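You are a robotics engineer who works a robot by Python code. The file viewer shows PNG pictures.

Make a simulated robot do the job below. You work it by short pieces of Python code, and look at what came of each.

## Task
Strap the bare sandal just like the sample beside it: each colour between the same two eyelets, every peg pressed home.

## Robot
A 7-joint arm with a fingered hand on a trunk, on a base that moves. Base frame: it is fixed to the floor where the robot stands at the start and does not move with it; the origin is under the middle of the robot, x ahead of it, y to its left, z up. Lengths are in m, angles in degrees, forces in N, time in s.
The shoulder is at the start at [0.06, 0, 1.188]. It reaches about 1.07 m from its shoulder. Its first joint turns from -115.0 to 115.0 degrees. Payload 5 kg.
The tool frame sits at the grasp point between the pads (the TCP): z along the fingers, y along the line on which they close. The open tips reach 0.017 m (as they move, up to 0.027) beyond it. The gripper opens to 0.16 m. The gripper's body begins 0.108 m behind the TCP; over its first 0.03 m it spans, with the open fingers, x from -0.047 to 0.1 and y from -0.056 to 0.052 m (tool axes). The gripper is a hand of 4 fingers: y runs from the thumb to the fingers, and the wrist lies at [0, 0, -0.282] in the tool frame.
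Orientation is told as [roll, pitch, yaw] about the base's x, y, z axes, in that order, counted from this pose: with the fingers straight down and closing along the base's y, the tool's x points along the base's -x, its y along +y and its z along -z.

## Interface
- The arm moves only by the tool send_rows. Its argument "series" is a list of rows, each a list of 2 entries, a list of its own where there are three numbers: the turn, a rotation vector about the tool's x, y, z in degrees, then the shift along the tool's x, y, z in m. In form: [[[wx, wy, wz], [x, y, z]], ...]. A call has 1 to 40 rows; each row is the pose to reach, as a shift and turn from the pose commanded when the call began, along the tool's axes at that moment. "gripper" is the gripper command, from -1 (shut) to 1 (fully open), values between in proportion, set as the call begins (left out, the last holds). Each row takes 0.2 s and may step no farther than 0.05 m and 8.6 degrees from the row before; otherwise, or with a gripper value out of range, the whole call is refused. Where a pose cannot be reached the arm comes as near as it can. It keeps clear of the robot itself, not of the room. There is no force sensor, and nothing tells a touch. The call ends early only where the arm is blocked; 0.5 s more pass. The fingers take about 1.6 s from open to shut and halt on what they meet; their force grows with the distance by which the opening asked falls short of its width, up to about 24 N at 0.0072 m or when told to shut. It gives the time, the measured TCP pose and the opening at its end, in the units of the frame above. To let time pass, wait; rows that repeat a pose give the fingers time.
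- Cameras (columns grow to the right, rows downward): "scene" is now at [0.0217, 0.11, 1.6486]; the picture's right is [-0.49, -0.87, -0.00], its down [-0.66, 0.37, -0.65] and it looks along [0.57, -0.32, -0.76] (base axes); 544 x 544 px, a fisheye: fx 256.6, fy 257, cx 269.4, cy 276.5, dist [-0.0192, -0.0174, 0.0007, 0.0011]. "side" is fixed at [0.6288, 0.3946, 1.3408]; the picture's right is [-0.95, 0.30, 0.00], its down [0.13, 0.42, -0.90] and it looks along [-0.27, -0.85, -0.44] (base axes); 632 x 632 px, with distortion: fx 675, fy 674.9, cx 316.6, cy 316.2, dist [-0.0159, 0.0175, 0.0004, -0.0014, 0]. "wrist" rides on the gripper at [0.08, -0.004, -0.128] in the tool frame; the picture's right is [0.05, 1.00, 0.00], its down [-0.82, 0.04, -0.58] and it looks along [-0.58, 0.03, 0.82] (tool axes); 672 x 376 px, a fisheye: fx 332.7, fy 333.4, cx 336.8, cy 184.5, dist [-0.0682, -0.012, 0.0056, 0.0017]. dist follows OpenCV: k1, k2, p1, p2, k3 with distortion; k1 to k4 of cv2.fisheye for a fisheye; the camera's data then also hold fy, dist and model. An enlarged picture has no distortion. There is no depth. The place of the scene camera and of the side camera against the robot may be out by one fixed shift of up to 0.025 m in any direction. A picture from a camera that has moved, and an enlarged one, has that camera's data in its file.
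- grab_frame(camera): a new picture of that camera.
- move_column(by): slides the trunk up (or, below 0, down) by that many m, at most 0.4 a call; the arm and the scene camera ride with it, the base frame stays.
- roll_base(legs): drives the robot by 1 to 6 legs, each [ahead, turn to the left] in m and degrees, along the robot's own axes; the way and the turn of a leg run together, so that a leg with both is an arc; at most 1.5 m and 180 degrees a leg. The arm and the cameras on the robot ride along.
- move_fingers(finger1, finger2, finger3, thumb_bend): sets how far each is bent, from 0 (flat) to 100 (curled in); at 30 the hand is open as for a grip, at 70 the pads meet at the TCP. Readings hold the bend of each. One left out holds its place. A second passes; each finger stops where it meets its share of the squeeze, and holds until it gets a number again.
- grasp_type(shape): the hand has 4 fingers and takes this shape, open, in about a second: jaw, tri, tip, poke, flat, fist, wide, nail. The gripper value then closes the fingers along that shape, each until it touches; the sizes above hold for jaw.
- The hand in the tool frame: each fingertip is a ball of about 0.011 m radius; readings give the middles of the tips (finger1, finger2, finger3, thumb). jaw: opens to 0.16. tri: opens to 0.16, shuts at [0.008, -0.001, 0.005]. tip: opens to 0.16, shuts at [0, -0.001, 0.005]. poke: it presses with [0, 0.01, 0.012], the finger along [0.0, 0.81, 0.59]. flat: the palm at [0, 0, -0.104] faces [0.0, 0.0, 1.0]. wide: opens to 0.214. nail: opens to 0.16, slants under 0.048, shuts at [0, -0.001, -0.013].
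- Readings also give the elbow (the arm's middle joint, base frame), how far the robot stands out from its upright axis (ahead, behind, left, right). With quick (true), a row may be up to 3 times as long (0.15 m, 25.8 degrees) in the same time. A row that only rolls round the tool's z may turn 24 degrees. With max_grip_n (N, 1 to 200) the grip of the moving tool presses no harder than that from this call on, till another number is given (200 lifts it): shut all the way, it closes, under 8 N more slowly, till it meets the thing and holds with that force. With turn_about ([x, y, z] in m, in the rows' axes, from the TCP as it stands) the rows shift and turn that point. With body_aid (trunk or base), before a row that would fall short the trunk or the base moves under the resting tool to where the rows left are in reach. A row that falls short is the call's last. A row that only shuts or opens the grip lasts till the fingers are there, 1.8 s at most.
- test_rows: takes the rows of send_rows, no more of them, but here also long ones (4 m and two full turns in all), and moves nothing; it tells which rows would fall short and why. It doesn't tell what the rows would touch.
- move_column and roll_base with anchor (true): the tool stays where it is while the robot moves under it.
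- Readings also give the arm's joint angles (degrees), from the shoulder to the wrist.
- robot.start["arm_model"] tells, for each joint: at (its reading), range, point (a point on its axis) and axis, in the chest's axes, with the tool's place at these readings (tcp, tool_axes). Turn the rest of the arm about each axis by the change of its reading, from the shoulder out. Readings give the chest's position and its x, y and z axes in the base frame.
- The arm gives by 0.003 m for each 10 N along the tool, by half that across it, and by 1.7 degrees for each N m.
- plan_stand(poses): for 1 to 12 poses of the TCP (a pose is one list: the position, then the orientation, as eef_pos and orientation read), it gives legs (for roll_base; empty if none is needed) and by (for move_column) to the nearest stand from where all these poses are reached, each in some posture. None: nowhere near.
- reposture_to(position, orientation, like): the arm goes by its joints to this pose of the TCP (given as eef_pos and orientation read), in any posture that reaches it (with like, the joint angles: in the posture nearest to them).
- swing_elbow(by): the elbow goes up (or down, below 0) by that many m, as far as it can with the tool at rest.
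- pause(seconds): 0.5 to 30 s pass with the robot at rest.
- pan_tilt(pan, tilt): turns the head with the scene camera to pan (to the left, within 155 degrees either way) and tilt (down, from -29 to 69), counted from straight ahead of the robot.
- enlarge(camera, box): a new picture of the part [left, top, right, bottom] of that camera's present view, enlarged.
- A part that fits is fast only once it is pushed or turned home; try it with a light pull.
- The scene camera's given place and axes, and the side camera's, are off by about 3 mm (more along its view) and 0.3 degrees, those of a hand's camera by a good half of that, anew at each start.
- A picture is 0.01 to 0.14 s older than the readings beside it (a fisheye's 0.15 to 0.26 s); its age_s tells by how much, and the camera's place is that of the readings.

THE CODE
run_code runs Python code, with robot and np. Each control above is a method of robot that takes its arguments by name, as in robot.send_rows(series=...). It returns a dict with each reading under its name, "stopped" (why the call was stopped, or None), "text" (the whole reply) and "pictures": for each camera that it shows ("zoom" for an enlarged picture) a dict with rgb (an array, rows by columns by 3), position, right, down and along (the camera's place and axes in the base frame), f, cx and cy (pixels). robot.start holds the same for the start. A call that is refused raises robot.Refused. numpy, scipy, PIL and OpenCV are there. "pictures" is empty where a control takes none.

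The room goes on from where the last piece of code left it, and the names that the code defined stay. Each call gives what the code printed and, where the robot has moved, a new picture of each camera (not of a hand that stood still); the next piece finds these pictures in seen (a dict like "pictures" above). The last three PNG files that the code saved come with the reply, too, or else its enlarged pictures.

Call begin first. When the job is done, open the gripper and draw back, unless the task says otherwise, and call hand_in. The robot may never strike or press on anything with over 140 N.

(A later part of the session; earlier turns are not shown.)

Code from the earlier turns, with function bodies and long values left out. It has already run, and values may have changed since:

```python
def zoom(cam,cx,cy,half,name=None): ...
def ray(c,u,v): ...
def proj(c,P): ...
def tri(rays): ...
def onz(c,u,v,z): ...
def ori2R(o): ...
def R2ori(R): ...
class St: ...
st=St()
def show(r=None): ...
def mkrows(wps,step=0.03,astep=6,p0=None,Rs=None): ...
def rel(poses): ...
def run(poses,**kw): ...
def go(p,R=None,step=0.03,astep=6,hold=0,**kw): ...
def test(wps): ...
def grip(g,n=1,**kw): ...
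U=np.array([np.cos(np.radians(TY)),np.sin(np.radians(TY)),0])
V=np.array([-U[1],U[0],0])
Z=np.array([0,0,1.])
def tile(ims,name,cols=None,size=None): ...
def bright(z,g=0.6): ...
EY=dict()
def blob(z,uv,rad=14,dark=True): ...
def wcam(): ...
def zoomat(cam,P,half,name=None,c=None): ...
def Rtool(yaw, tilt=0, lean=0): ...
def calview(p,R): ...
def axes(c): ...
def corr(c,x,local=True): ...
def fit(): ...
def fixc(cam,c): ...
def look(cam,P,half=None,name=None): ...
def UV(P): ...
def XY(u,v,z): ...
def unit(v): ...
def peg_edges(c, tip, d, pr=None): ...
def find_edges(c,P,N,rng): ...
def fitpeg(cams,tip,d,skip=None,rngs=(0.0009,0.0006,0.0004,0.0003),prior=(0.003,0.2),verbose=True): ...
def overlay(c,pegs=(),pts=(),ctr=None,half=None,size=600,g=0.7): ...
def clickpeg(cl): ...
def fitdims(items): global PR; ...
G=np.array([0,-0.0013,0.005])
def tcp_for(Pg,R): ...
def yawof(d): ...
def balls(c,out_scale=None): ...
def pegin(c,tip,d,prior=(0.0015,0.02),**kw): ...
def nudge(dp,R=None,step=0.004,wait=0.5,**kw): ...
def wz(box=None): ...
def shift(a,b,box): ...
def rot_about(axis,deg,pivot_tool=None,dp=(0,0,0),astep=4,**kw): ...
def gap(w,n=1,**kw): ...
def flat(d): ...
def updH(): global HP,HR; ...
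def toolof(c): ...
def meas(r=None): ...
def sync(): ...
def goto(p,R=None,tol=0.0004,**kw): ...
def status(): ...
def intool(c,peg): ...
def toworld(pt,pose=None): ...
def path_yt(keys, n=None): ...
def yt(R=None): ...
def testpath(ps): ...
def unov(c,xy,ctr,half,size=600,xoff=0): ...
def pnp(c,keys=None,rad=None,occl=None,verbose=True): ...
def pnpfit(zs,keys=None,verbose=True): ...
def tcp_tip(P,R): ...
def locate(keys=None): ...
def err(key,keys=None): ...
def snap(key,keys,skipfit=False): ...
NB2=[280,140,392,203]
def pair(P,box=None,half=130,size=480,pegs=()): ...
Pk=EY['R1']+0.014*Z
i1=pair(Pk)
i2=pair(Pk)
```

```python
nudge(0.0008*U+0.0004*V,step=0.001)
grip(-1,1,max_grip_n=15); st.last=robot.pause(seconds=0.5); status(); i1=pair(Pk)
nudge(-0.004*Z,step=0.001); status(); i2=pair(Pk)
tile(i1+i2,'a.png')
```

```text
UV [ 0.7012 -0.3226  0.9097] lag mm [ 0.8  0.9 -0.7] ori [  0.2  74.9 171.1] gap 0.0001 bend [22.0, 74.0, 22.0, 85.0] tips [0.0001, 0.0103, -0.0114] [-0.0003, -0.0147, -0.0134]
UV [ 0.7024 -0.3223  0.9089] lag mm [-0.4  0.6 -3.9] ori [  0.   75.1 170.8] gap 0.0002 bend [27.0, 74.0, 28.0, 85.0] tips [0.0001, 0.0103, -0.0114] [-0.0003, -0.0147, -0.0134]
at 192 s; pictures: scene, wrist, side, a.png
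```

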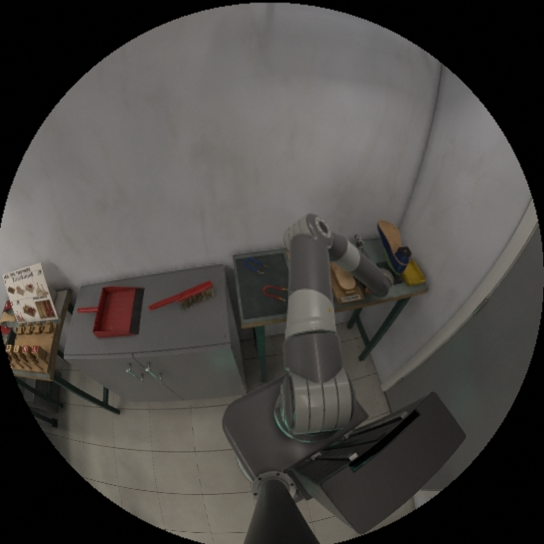

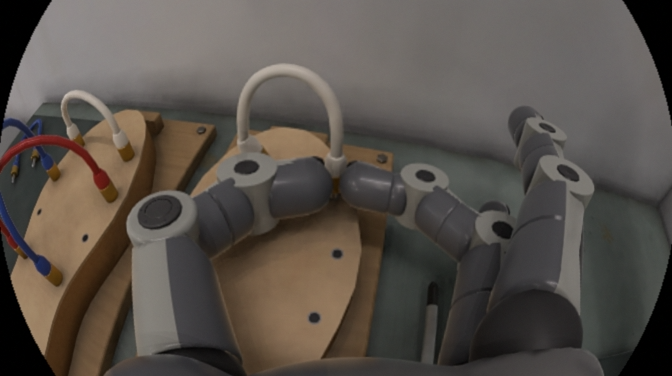

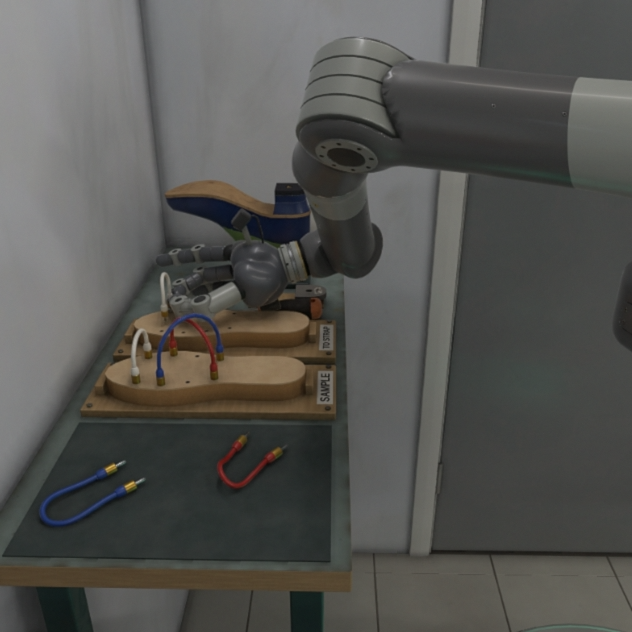

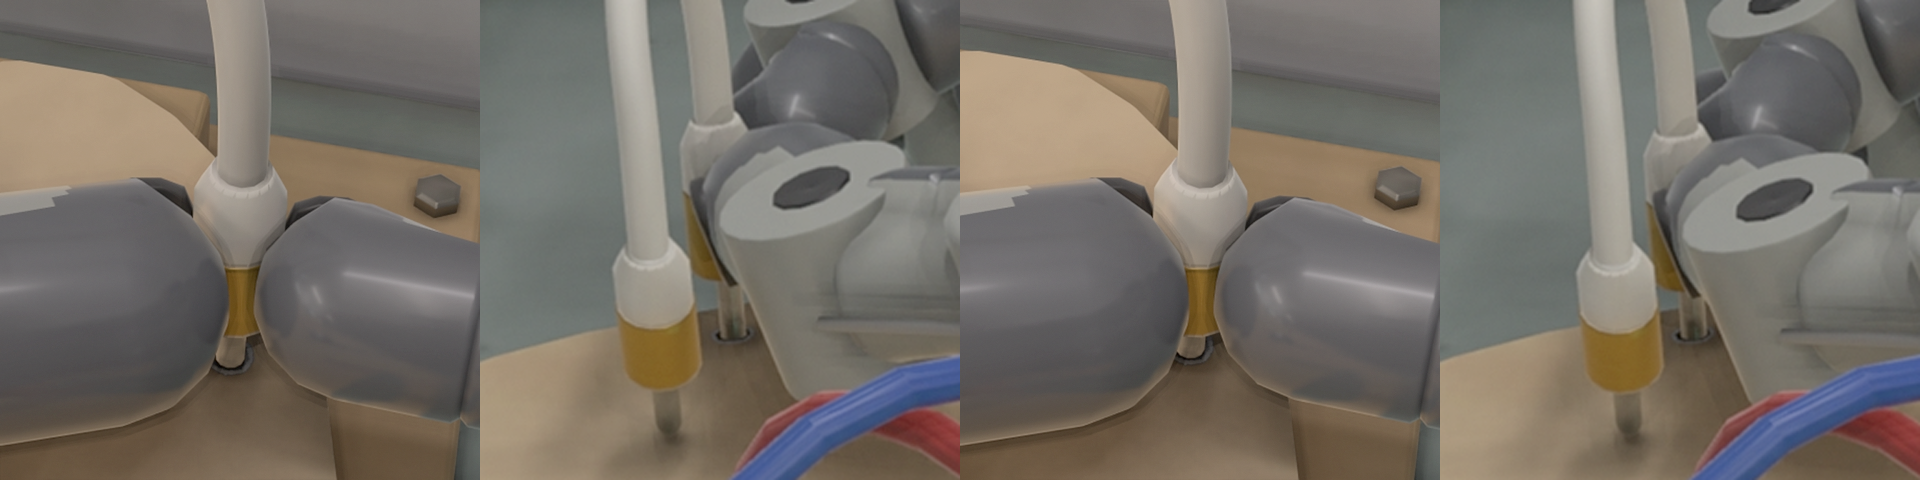

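```python
nudge(0.0007*V-0.003*Z,step=0.001); status(); i1=pair(Pk)
nudge(-0.003*Z,step=0.001); status(); i2=pair(Pk)
tile(i1+i2,'a.png')
```

```text
UV [ 0.7009 -0.3225  0.9055] lag mm [ 1.1  1.4 -3.5] ori [  0.4  75.1 171.2] gap 0.0001 bend [27.0, 74.0, 28.0, 85.0] tips [0.0001, 0.0103, -0.0114] [-0.0003, -0.0147, -0.0134]
UV [ 0.7011 -0.3213  0.9009] lag mm [ 0.8  0.3 -1.8] ori [  0.4  75.  171. ] gap 0.0 bend [27.0, 74.0, 28.0, 85.0] tips [0.0001, 0.0103, -0.0114] [0.0, -0.0136, -0.013]
at 195 s; pictures: scene, wrist, side, a.png
```

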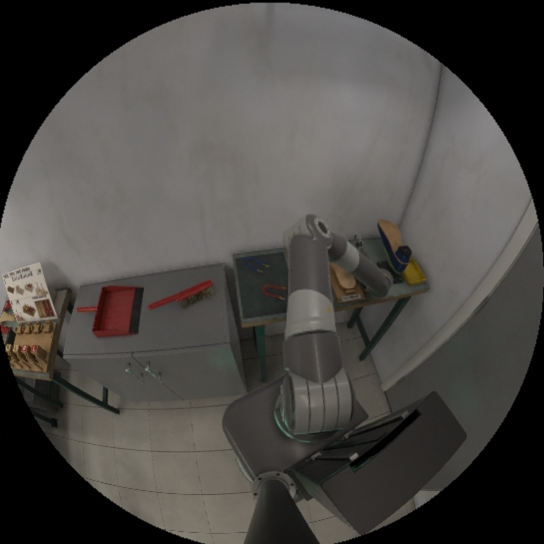

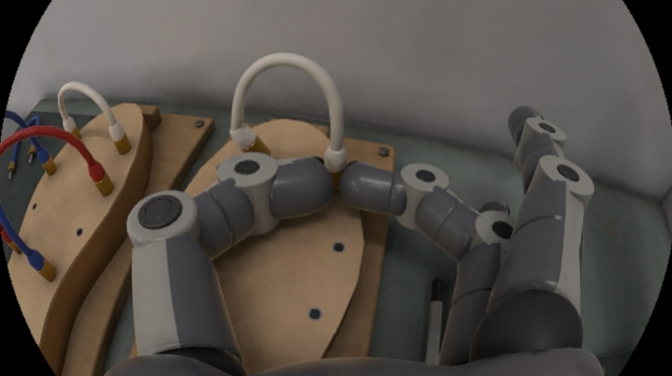

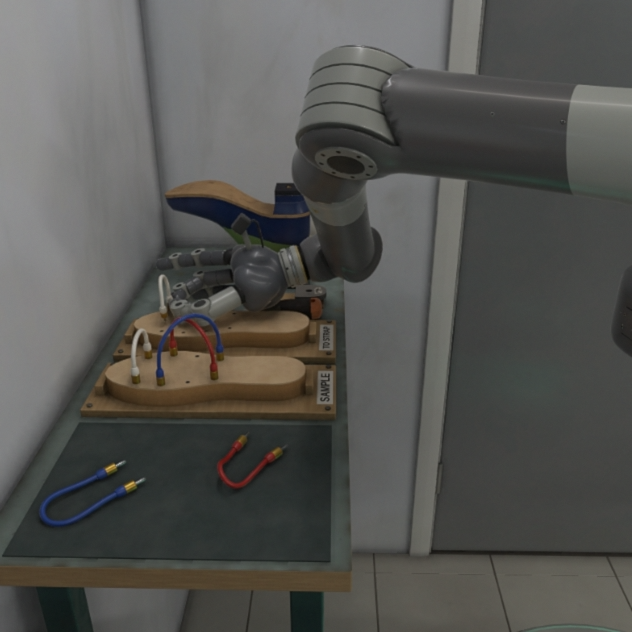

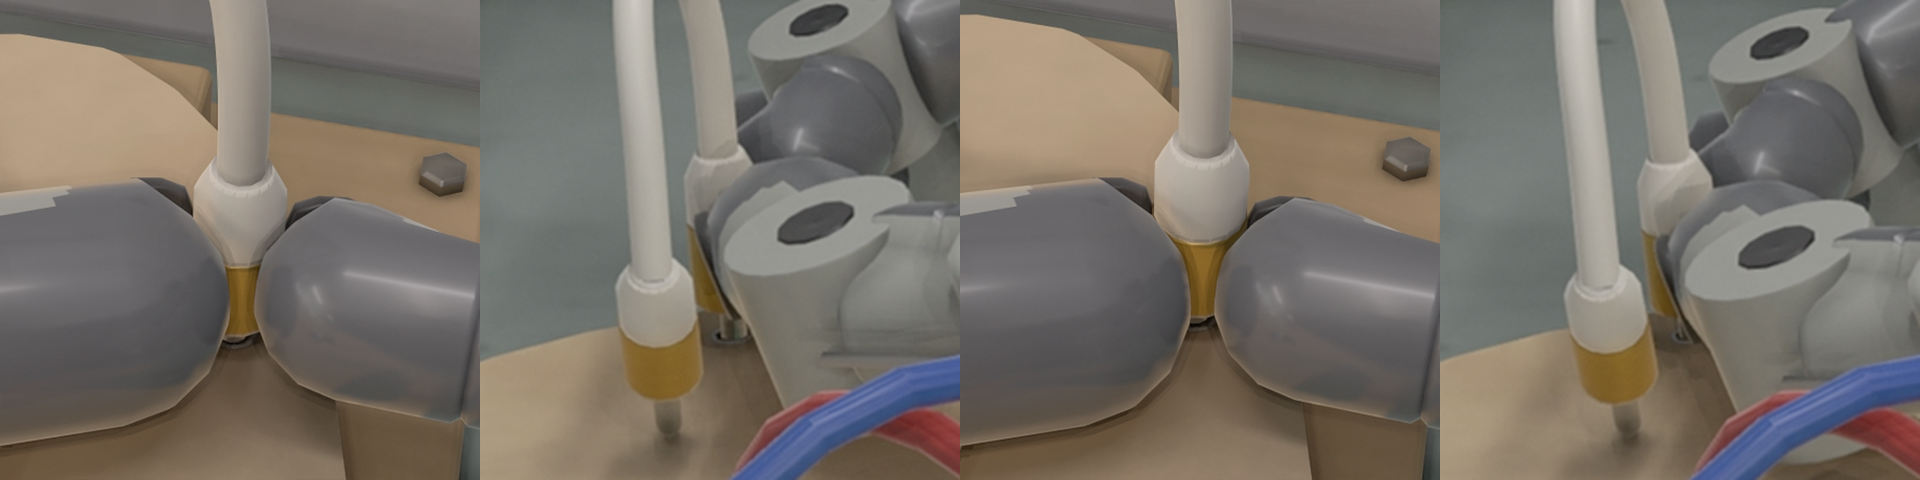

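```python
nudge(0.001*Z); gap(0.011); nudge(0.003*Z-0.004*U,step=0.002); nudge(-0.02*st.R[:,2],step=0.005); status()
nudge(0.035*Z-0.01*U,step=0.01)
b=look('wrist',EY['R1']+0.02*V+0.02*Z,75); z3=look('side',EY['R1']+0.02*Z,53)
tile([bright(b,0.8),bright(z3,0.8)],'a.png',size=672)
```

```text
UV [ 0.6772 -0.3245  0.9094] lag mm [ 1.7  0.1 -1.2] ori [ -0.1  75.  170.8] gap 0.0111 bend [2.0, 72.0, 3.0, 59.0] tips [0.0006, 0.0153, -0.0123] [0.0003, -0.018, -0.0145]
at 203 s; pictures: scene, wrist, side, a.png
```

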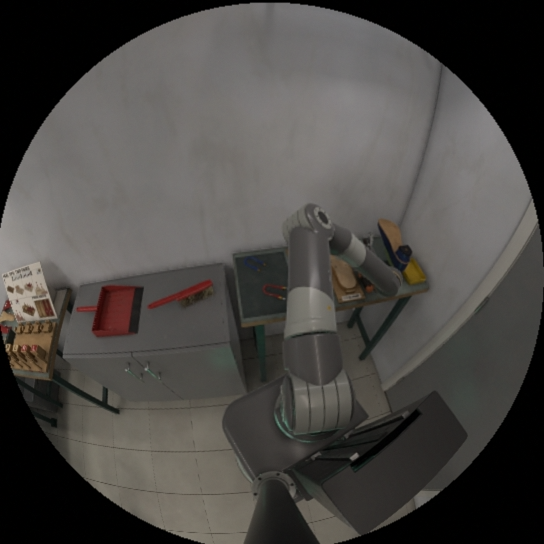

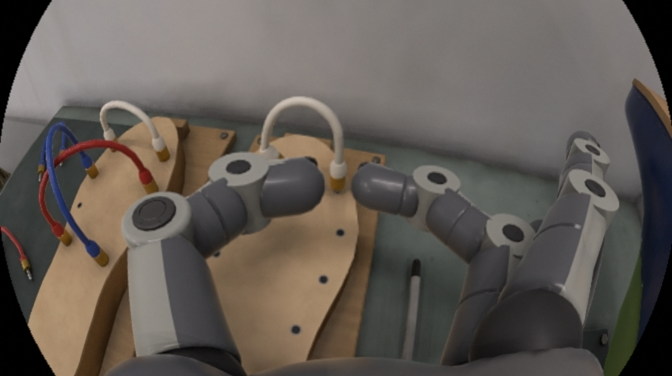

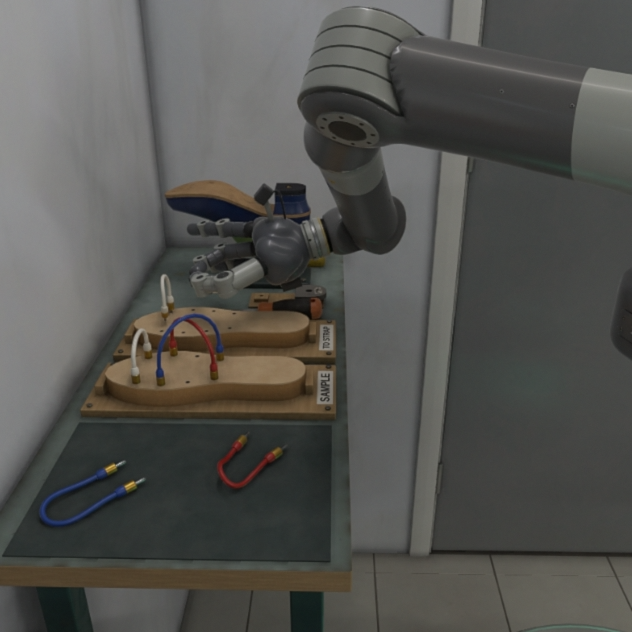

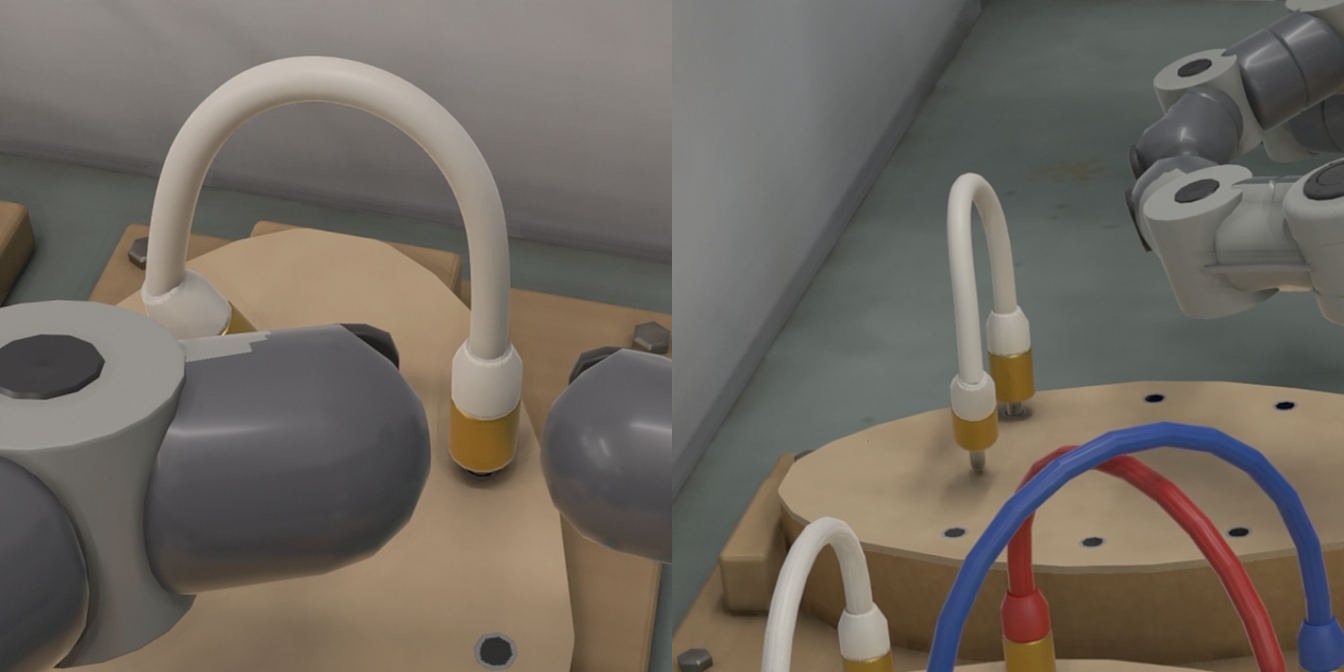

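```python
sync(); Rq=Rtool(166,-55)
run(path_yt([(st.p,*yt()),(XY(0.655,-0.31,1.01),166,-55)]))
r=robot.grasp_type(shape='tip'); st.last=r
gap(0.04,max_grip_n=200)
goto(XY(0.665,-0.305,0.955),Rq,step=0.01); status(); print(st.last['elbow'])
x,ze=locate(); b=corr(look('wrist',EY['R1']+0.02*V+0.02*Z,70),x); z3=look('side',EY['R1']+0.02*Z,53)
pB=fitpeg([b,z3],EY['R1']-0.009*Z,-Z,skip=[('pin','tip')]*2); print(UV(pB[0]-EY['R1'])*1000)
tile([overlay(b,[pB],size=672),overlay(z3,[pB],size=632)],'a.png',size=672)
```

```text
UV [ 0.6656 -0.3053  0.9553] lag mm [-0.6  0.3 -0.3] ori [ -0.3  55.1 166. ] gap 0.0388 bend [2.0, 60.0, 3.0, 60.0] tips [0.0001, 0.0299, 0.0062] [0.0, -0.0334, 0.0038]
[0.4168, -0.116, 1.2926]
pnp [['L3', 'L4', 'R2', 'R3', 'R4']] res [0.5 0.9 0.2 0.  0.4] dx mm [-0.13 -0.09 -1.7 ] [ 0.01 -0.   -0.01]
fit n [39, 39] med res px 0.2 tipUV [ 0.6988 -0.321   0.8822] dUV [-0.0105 -0.0145 -0.9998]
[-0.7572 -0.3233 -8.2226]
at 212 s; pictures: scene, wrist, side, a.png
```

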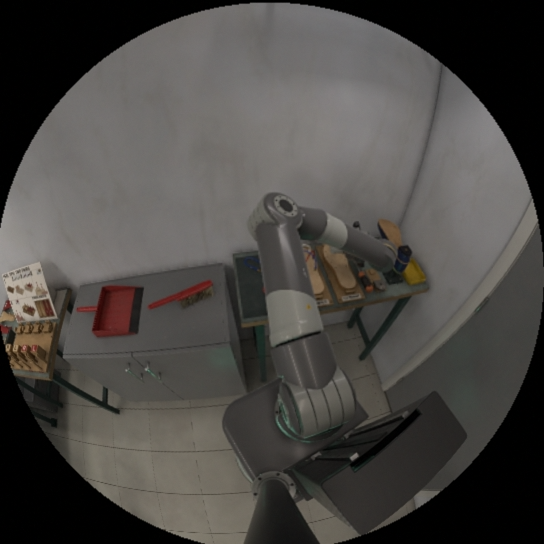

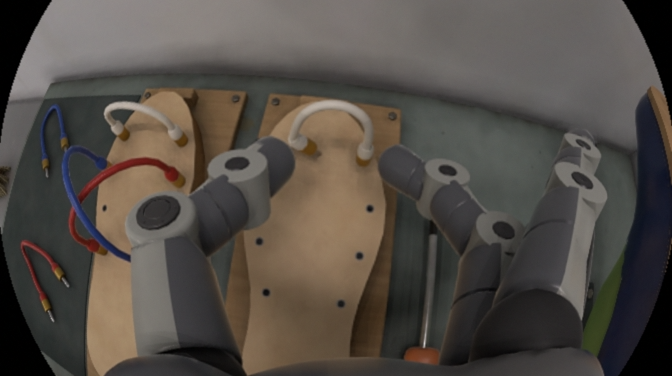

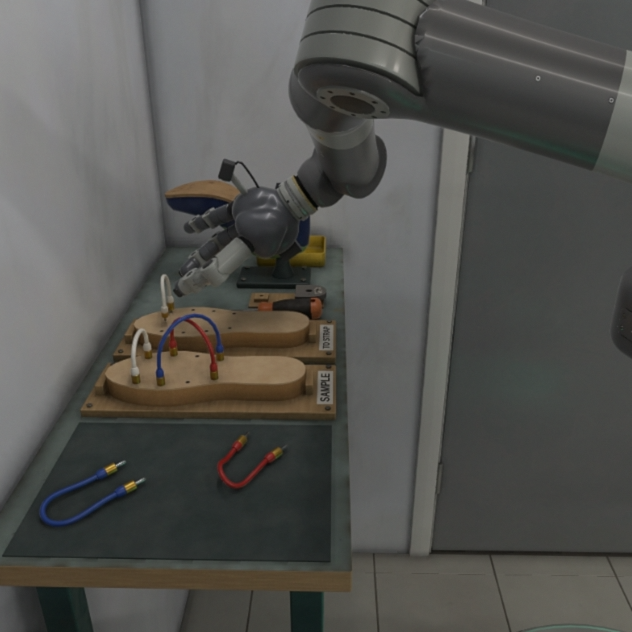

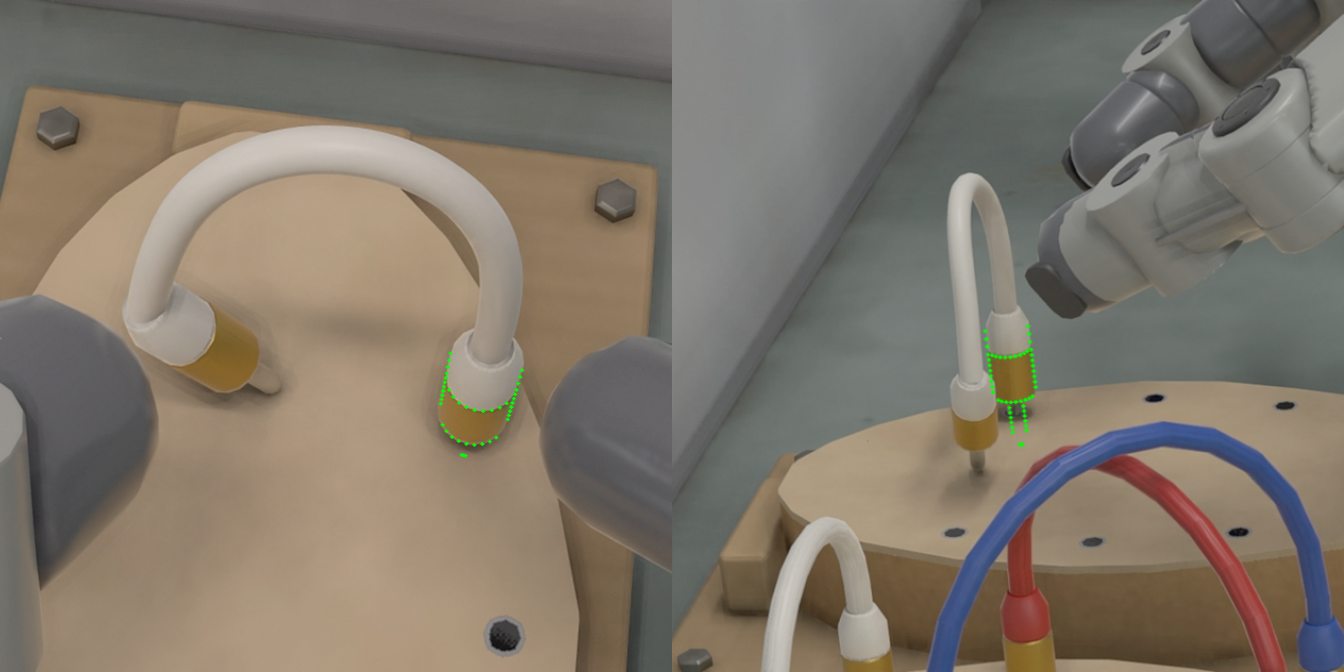

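```python
def truepose(keys=None):
    x,ze=locate(keys); return toolof(ze),x
def servo(P,keys=None,Gt=None,n=2,tol=0.0004,step=0.005):
    Gt=G if Gt is None else Gt
    for i in range(n+1):
        (p,R),x=truepose(keys); e=np.array(P)-(p+R@Gt); print('servo err',np.round(UV(e)*1000,2))
        if np.linalg.norm(e)<tol or i==n: return x
        nudge(e,step=step)
zsS=look('side',XY(0.66,-0.16,0.905),53)
for nm,uv0 in dict(sL1=(0.6998,-0.2593),sR1=(0.6995,-0.3207)).items(): pass
gap(0.018)
Pg=EY['R1']+0.020*Z
x=servo(Pg-0.022*flat(Rq[:,2])+0.004*Z,['R2','R3','R4','L3','L4'],n=1)
x=servo(Pg,['R2','R3','R4'],n=2); status()
b=corr(wz([280,120,392,183]),x); z3=look('side',Pg,53)
tile([overlay(b,[pB],balls(b)),overlay(z3,[pB],balls(z3),ctr=Pg,half=200)],'a.png')
```

```text
pnp [['R2', 'R3', 'R4', 'L3', 'L4']] res [ 0.2  0.3  0.   0.1 12.6] dx mm [-0.04 -0.09 -1.45] [-0.02 -0.04  0.  ]
servo err [  8.48 -19.17 -39.41]
pnp [['R2', 'R3', 'R4']] res [0.1 0.2 0.1] dx mm [-0.05 -0.28 -1.06] [ 0.01 -0.02 -0.02]
servo err [ 0.08 -0.91 -0.07]
pnp [['R2', 'R3', 'R4']] res [0.2 0.3 0.1] dx mm [-0.05 -0.31 -1.08] [ 0.01 -0.02 -0.02]
servo err [21.99  0.99 -4.1 ]
pnp [['R2', 'R3', 'R4']] res [0.1 0.1 9.1] dx mm [-0.75  0.45 -1.42] [-0.06 -0.08 -0.05]
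servo err [ 0.07 -0.51  0.35]
pnp [['R2', 'R3', 'R4']] res [0.2 2.1 0.2] dx mm [ 0.08  0.08 -1.25] [-0.06  0.01  0.02]
servo err [0.17 0.78 0.29]
UV [ 0.696  -0.3231  0.9119] lag mm [-0.5 -0.6 -0. ] ori [ -0.3  55.1 166. ] gap 0.0179 bend [2.0, 65.0, 1.0, 66.0] tips [-0.0001, 0.0201, 0.0061] [0.0001, -0.0203, 0.0041]
at 220 s; pictures: scene, wrist, side, a.png
```

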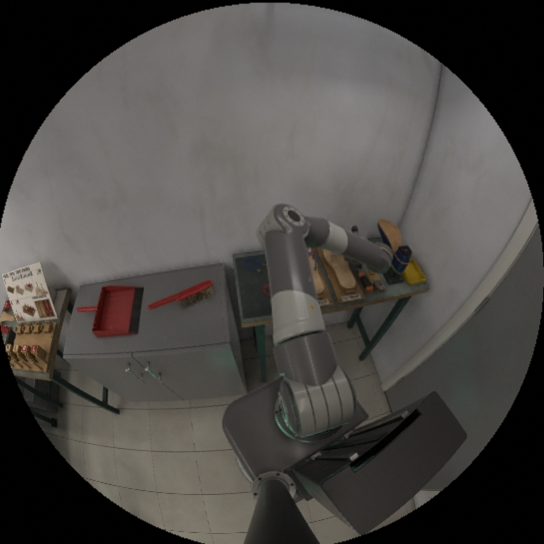

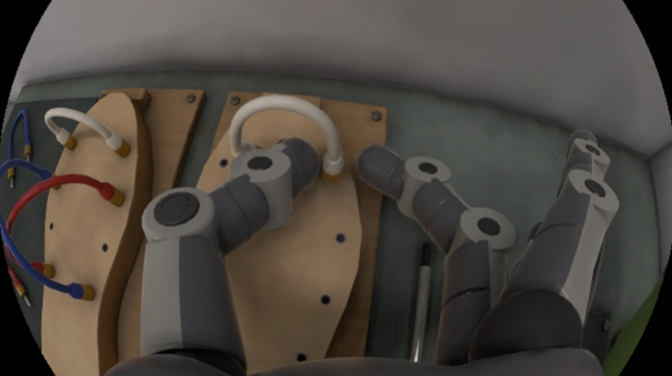

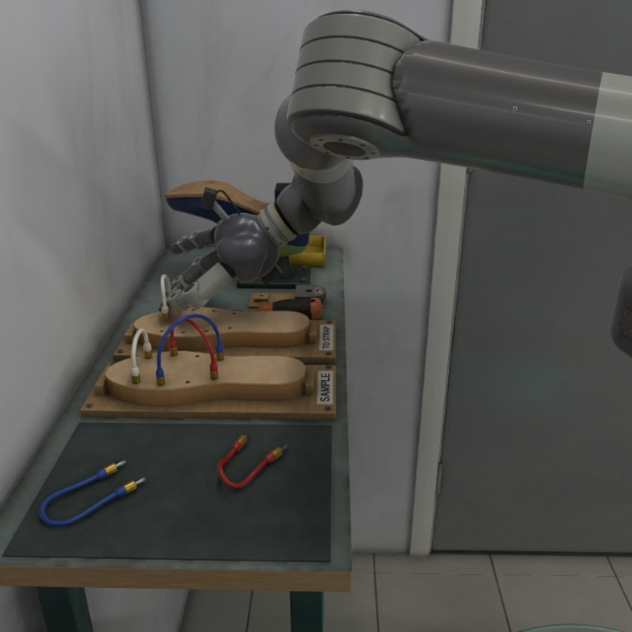

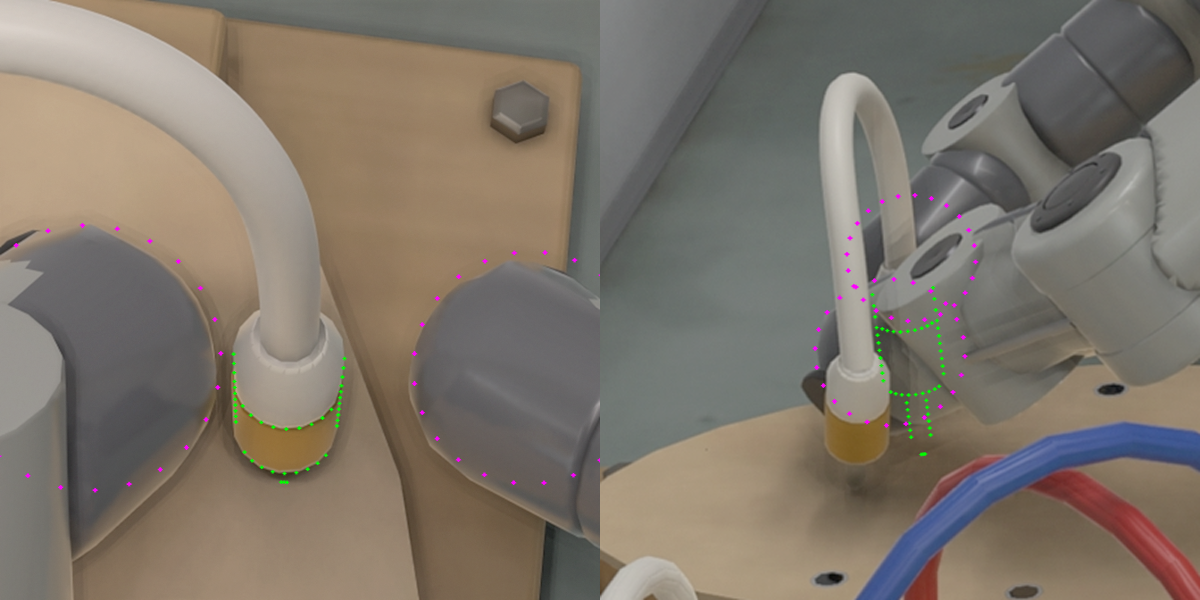

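```python
TB=[280,120,392,183]
nudge(0.0013*V,step=0.002)
grip(-1,1,max_grip_n=22); st.last=robot.pause(seconds=0.5); status(); ims=[bright(wz(TB))]
(p0,R),x=truepose(['R2','R3'])
for i in range(3):
    nudge(-0.003*Z,step=0.001); (p,R),x=truepose(['R2','R3']); print('moved',UV(p-p0)*1000,st.last['finger_gap'],st.last['fingertips'][1],st.last['fingertips'][3],st.last['bend']); ims.append(bright(wz(TB)))
tile(ims,'a.png',size=480)
```

```text
UV [ 0.6974 -0.3217  0.9134] lag mm [-1.9 -0.7 -1.6] ori [ -0.1  55.1 166. ] gap 0.0065 bend [24.0, 69.0, 23.0, 69.0] tips [-0.0001, 0.0125, 0.0057] [0.0004, -0.0134, 0.0028]
pnp [['R2', 'R3']] res [0.2 0.2] dx mm [-0.18  1.18  0.17] [-0.03 -0.05 -0.09]
pnp [['R2', 'R3']] res [9.4 0.1] dx mm [ 0.34 -0.09 -0.56] [ 0.    0.02 -0.02]
moved [-0.3019  0.0398 -2.1964] 0.0065 [0.0006, 0.0135, 0.0058] [0.0004, -0.0134, 0.0028] [27.0, 69.0, 24.0, 69.0]
pnp [['R2', 'R3']] res [0.1 0.1] dx mm [ 1.02 -0.17 -1.55] [ 0.01  0.02 -0.11]
moved [-0.2012 -0.0079 -1.1396] 0.0066 [0.0006, 0.0135, 0.0058] [0.0004, -0.0134, 0.0028] [27.0, 69.0, 24.0, 69.0]
pnp [['R2', 'R3']] res [0.2 0.1] dx mm [ 1.37 -0.83 -0.71] [ 0.04  0.02 -0.07]
moved [ 0.324  -0.2128 -2.3955] 0.0066 [0.0006, 0.0135, 0.0058] [0.0004, -0.0134, 0.0028] [27.0, 69.0, 24.0, 69.0]
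at 227 s; pictures: scene, wrist, side, a.png
```

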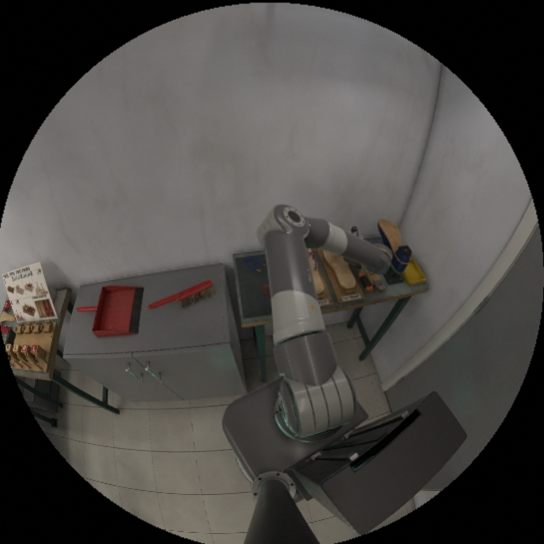

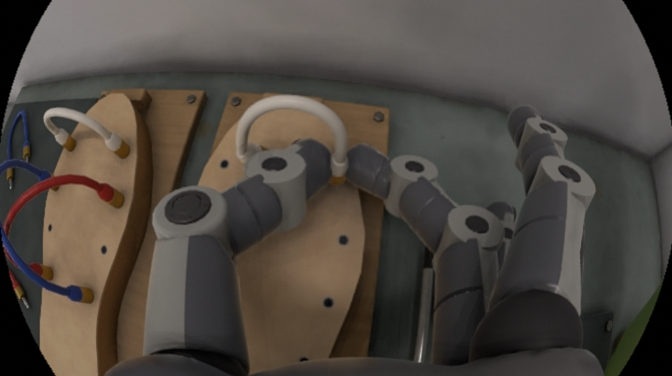

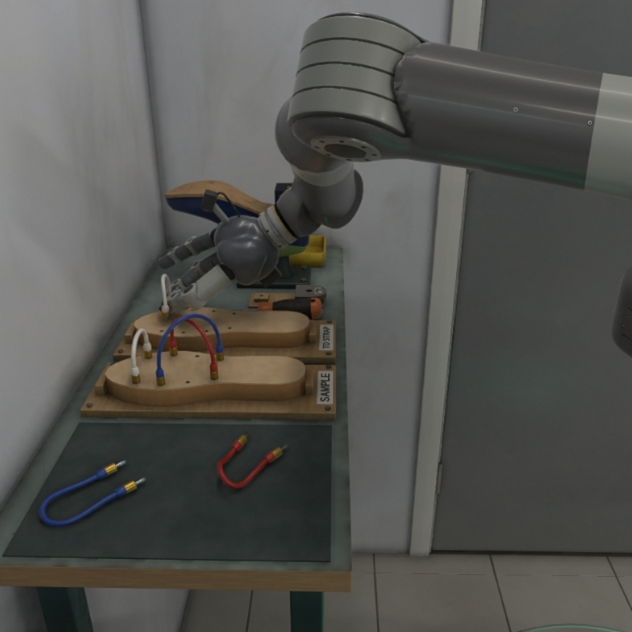

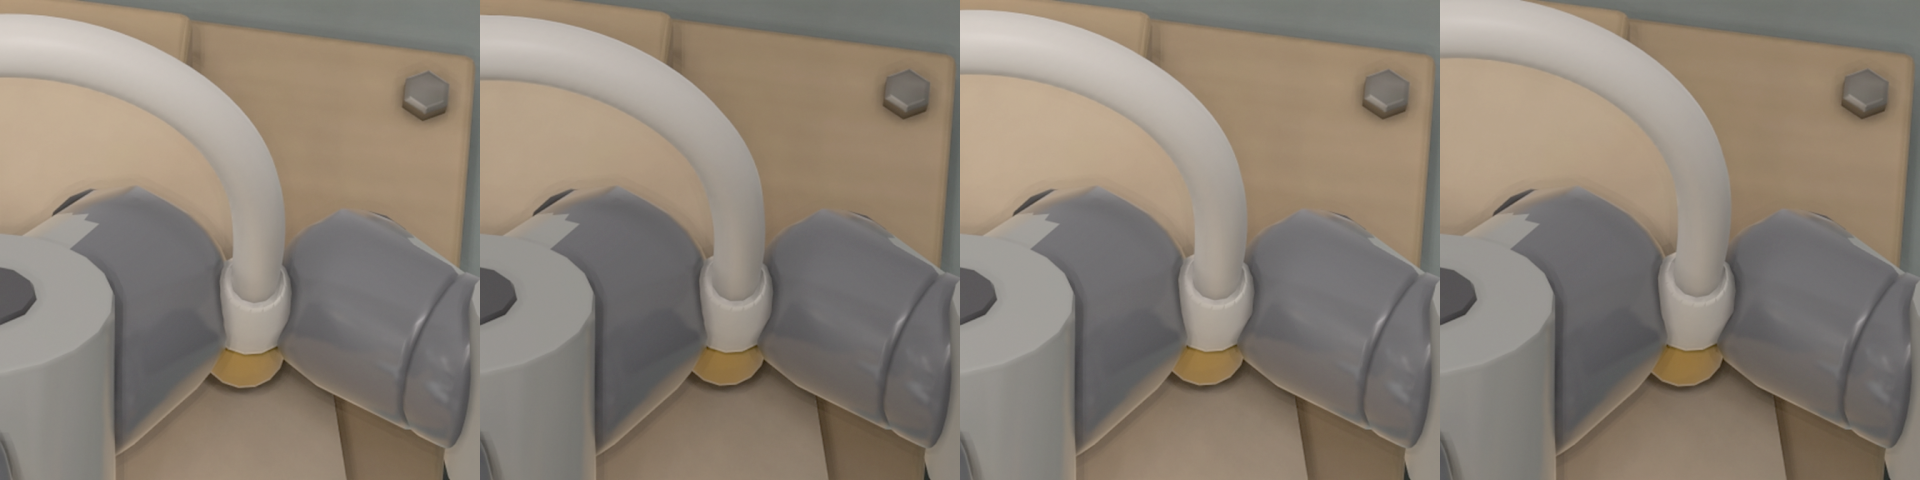

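```python
status(); show()
z3=look('side',EY['R1']-0.05*U+0.02*Z,80); zc=look('scene',EY['R1'],45)
ims=[bright(wz(TB))]
for dv in(0.001,0.001):
    nudge(dv*V,step=0.001); status(); ims.append(bright(wz(TB)))
tile(ims,'a.png',size=600); tile([bright(z3),bright(zc)],'b.png',size=632)
```

```text
UV [ 0.6958 -0.3205  0.9093] lag mm [-0.2 -1.9 -6.5] ori [ -0.2  55.6 166. ] gap 0.0066 bend [27.0, 69.0, 24.0, 69.0] tips [0.0006, 0.0135, 0.0058] [0.0004, -0.0134, 0.0028]
t 227.2 pos [0.5524, -0.5314, 0.9072] ori [-0.1, 55.6, 166.1] gap 0.0066 q [16.3, 77.2, -62.0, 100.6, 108.7, 95.1, -57.1] stopped None
UV [ 0.6957 -0.3214  0.9102] lag mm [-0.2 -0.  -7.4] ori [ -0.2  55.5 165.9] gap 0.0066 bend [27.0, 69.0, 24.0, 69.0] tips [0.0006, 0.0135, 0.0058] [0.0004, -0.0134, 0.0028]
UV [ 0.6958 -0.3207  0.9087] lag mm [-0.3  0.3 -5.8] ori [  0.1  55.6 166.1] gap 0.0065 bend [27.0, 69.0, 24.0, 69.0] tips [0.0006, 0.0135, 0.0058] [0.0004, -0.0134, 0.0028]
at 229 s; pictures: scene, wrist, side, a.png, b.png
```

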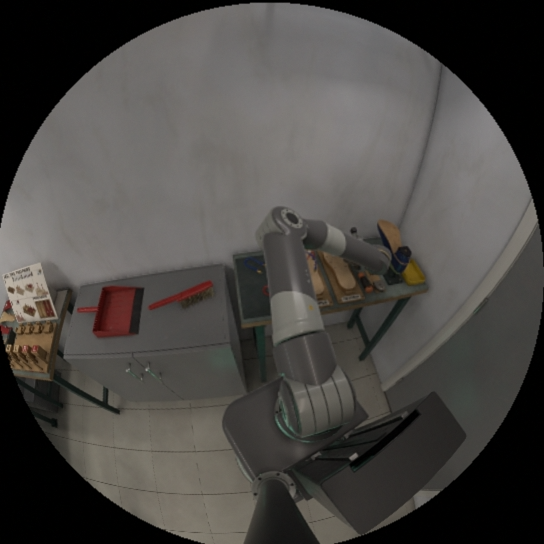

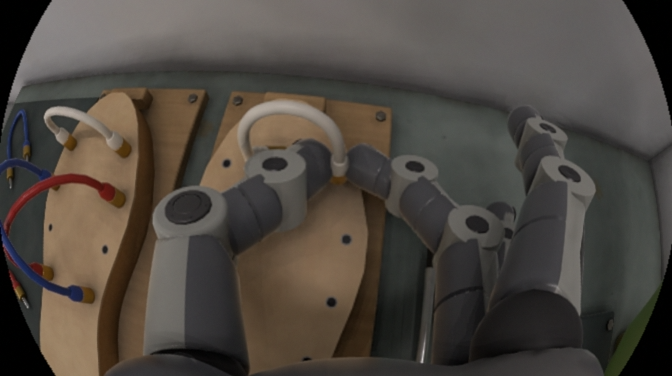

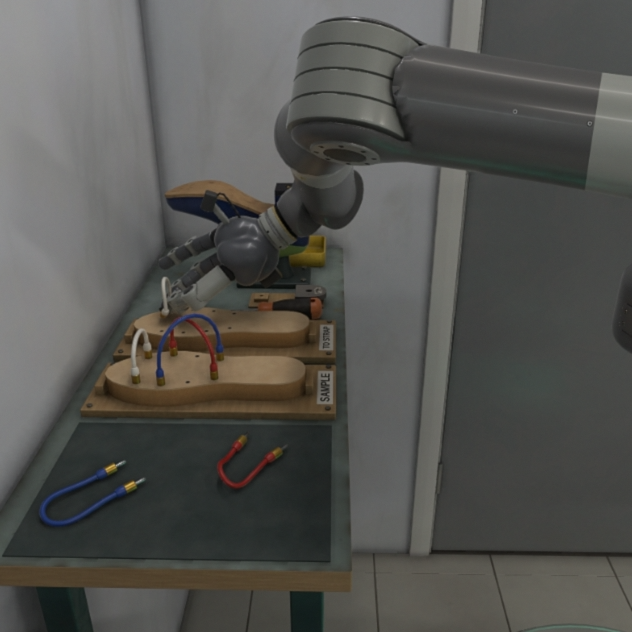

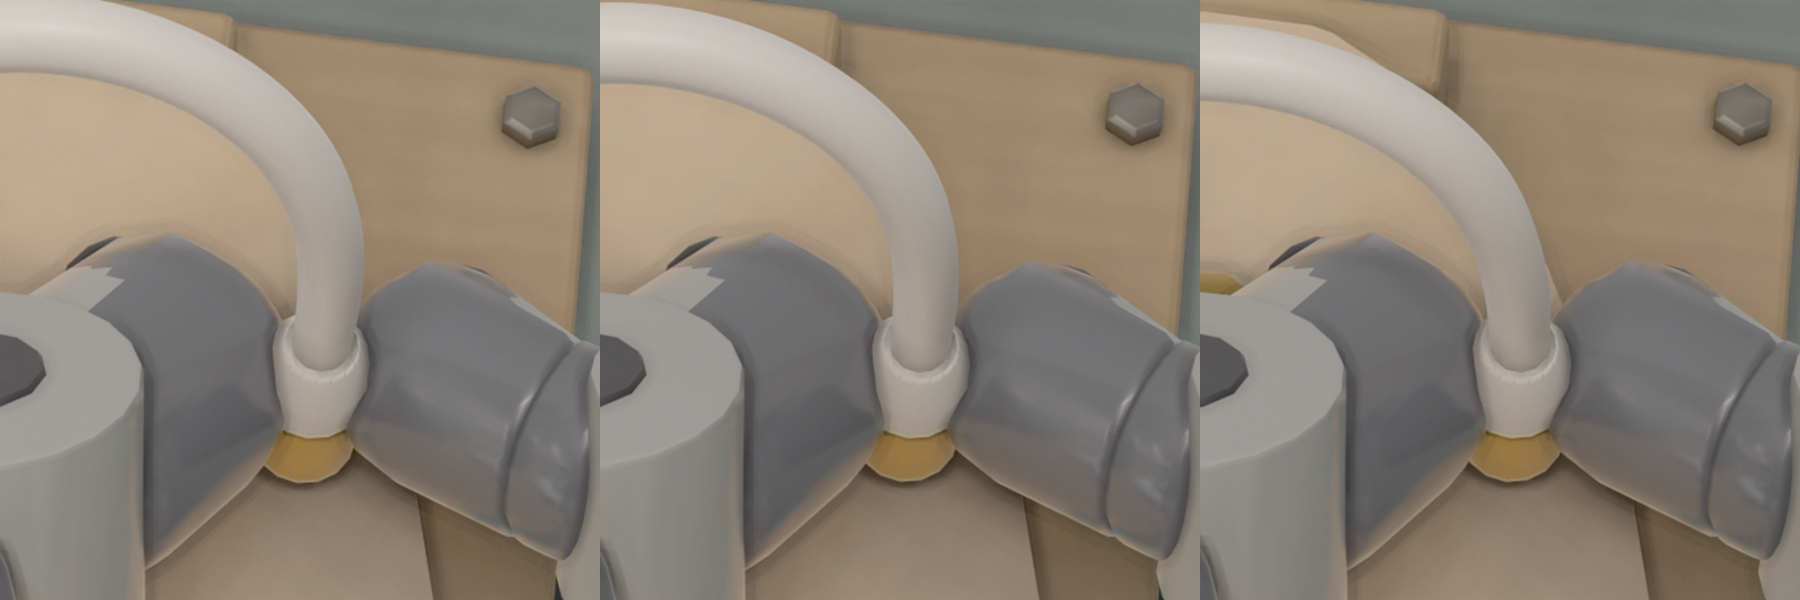

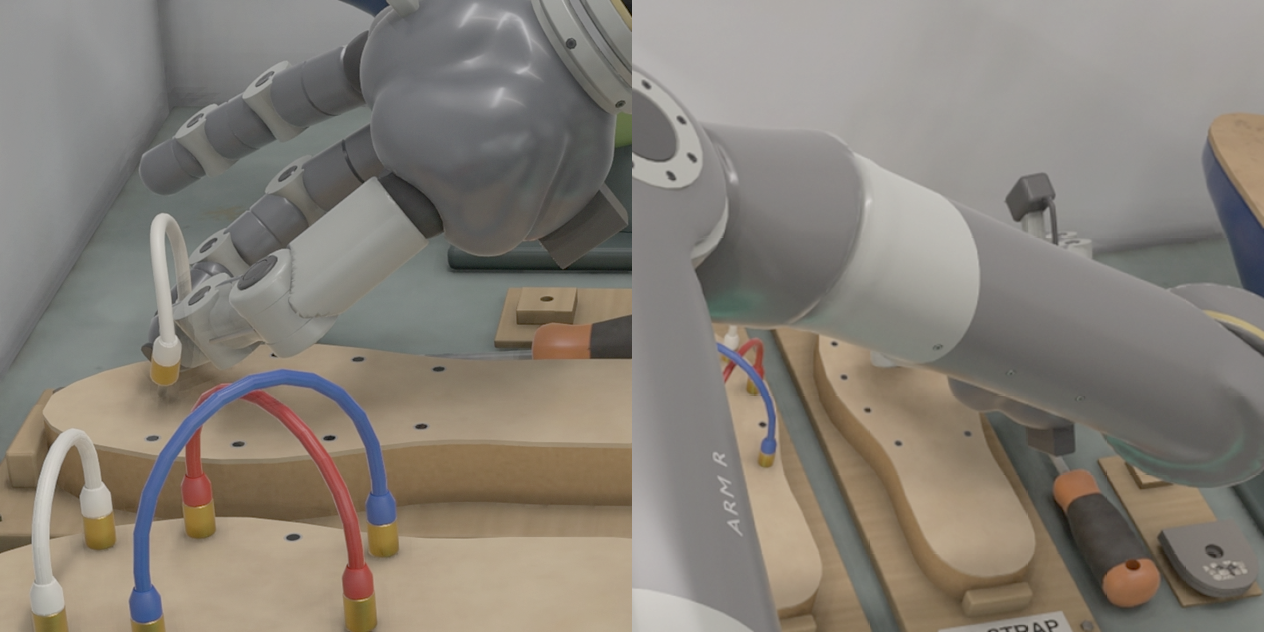

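```python
nudge(0.004*Z,step=0.001); gap(0.018); status()
nudge(-0.028*flat(st.R[:,2])+0.008*Z,step=0.005)
def depth(key,keys,guess=-0.011,show_=True,skip=None):
    x,ze=locate(keys); b=corr(look('wrist',EY[key]+0.012*Z,56),x); z3=look('side',EY[key]+0.015*Z,53)
    pg=fitpeg([b,z3],EY[key]+guess*Z,-Z,skip=skip or [('pin','tip')]*2,rngs=(0.0012,0.0009,0.0006,0.0004,0.0003)); print('tip-eyelet',UV(pg[0]-EY[key])*1000)
    return pg,[overlay(b,[pg]),overlay(z3,ctr=EY[key]+0.012*Z,half=100),overlay(z3,[pg],ctr=EY[key]+0.012*Z,half=100)]
pB,ims=depth('R1',['R2','R3','R4']); tile(ims,'a.png')
```

```text
UV [ 0.6961 -0.3196  0.907 ] lag mm [-0.6 -0.8 -0.1] ori [ -0.1  55.  166. ] gap 0.0176 bend [25.0, 66.0, 22.0, 66.0] tips [0.0, 0.0176, 0.0047] [-0.0007, -0.0201, 0.0037]
pnp [['R2', 'R3', 'R4']] res [ 0.1  8.8 16.7] dx mm [ 1.06 -0.4  -0.41] [ 0.04  0.04 -0.02]
fit n [40, 34] med res px 0.43 tipUV [ 0.6987 -0.321   0.8809] dUV [-0.0034 -0.0256 -0.9997]
tip-eyelet [-0.8627 -0.3755 -9.5112]
at 235 s; pictures: scene, wrist, side, a.png
```

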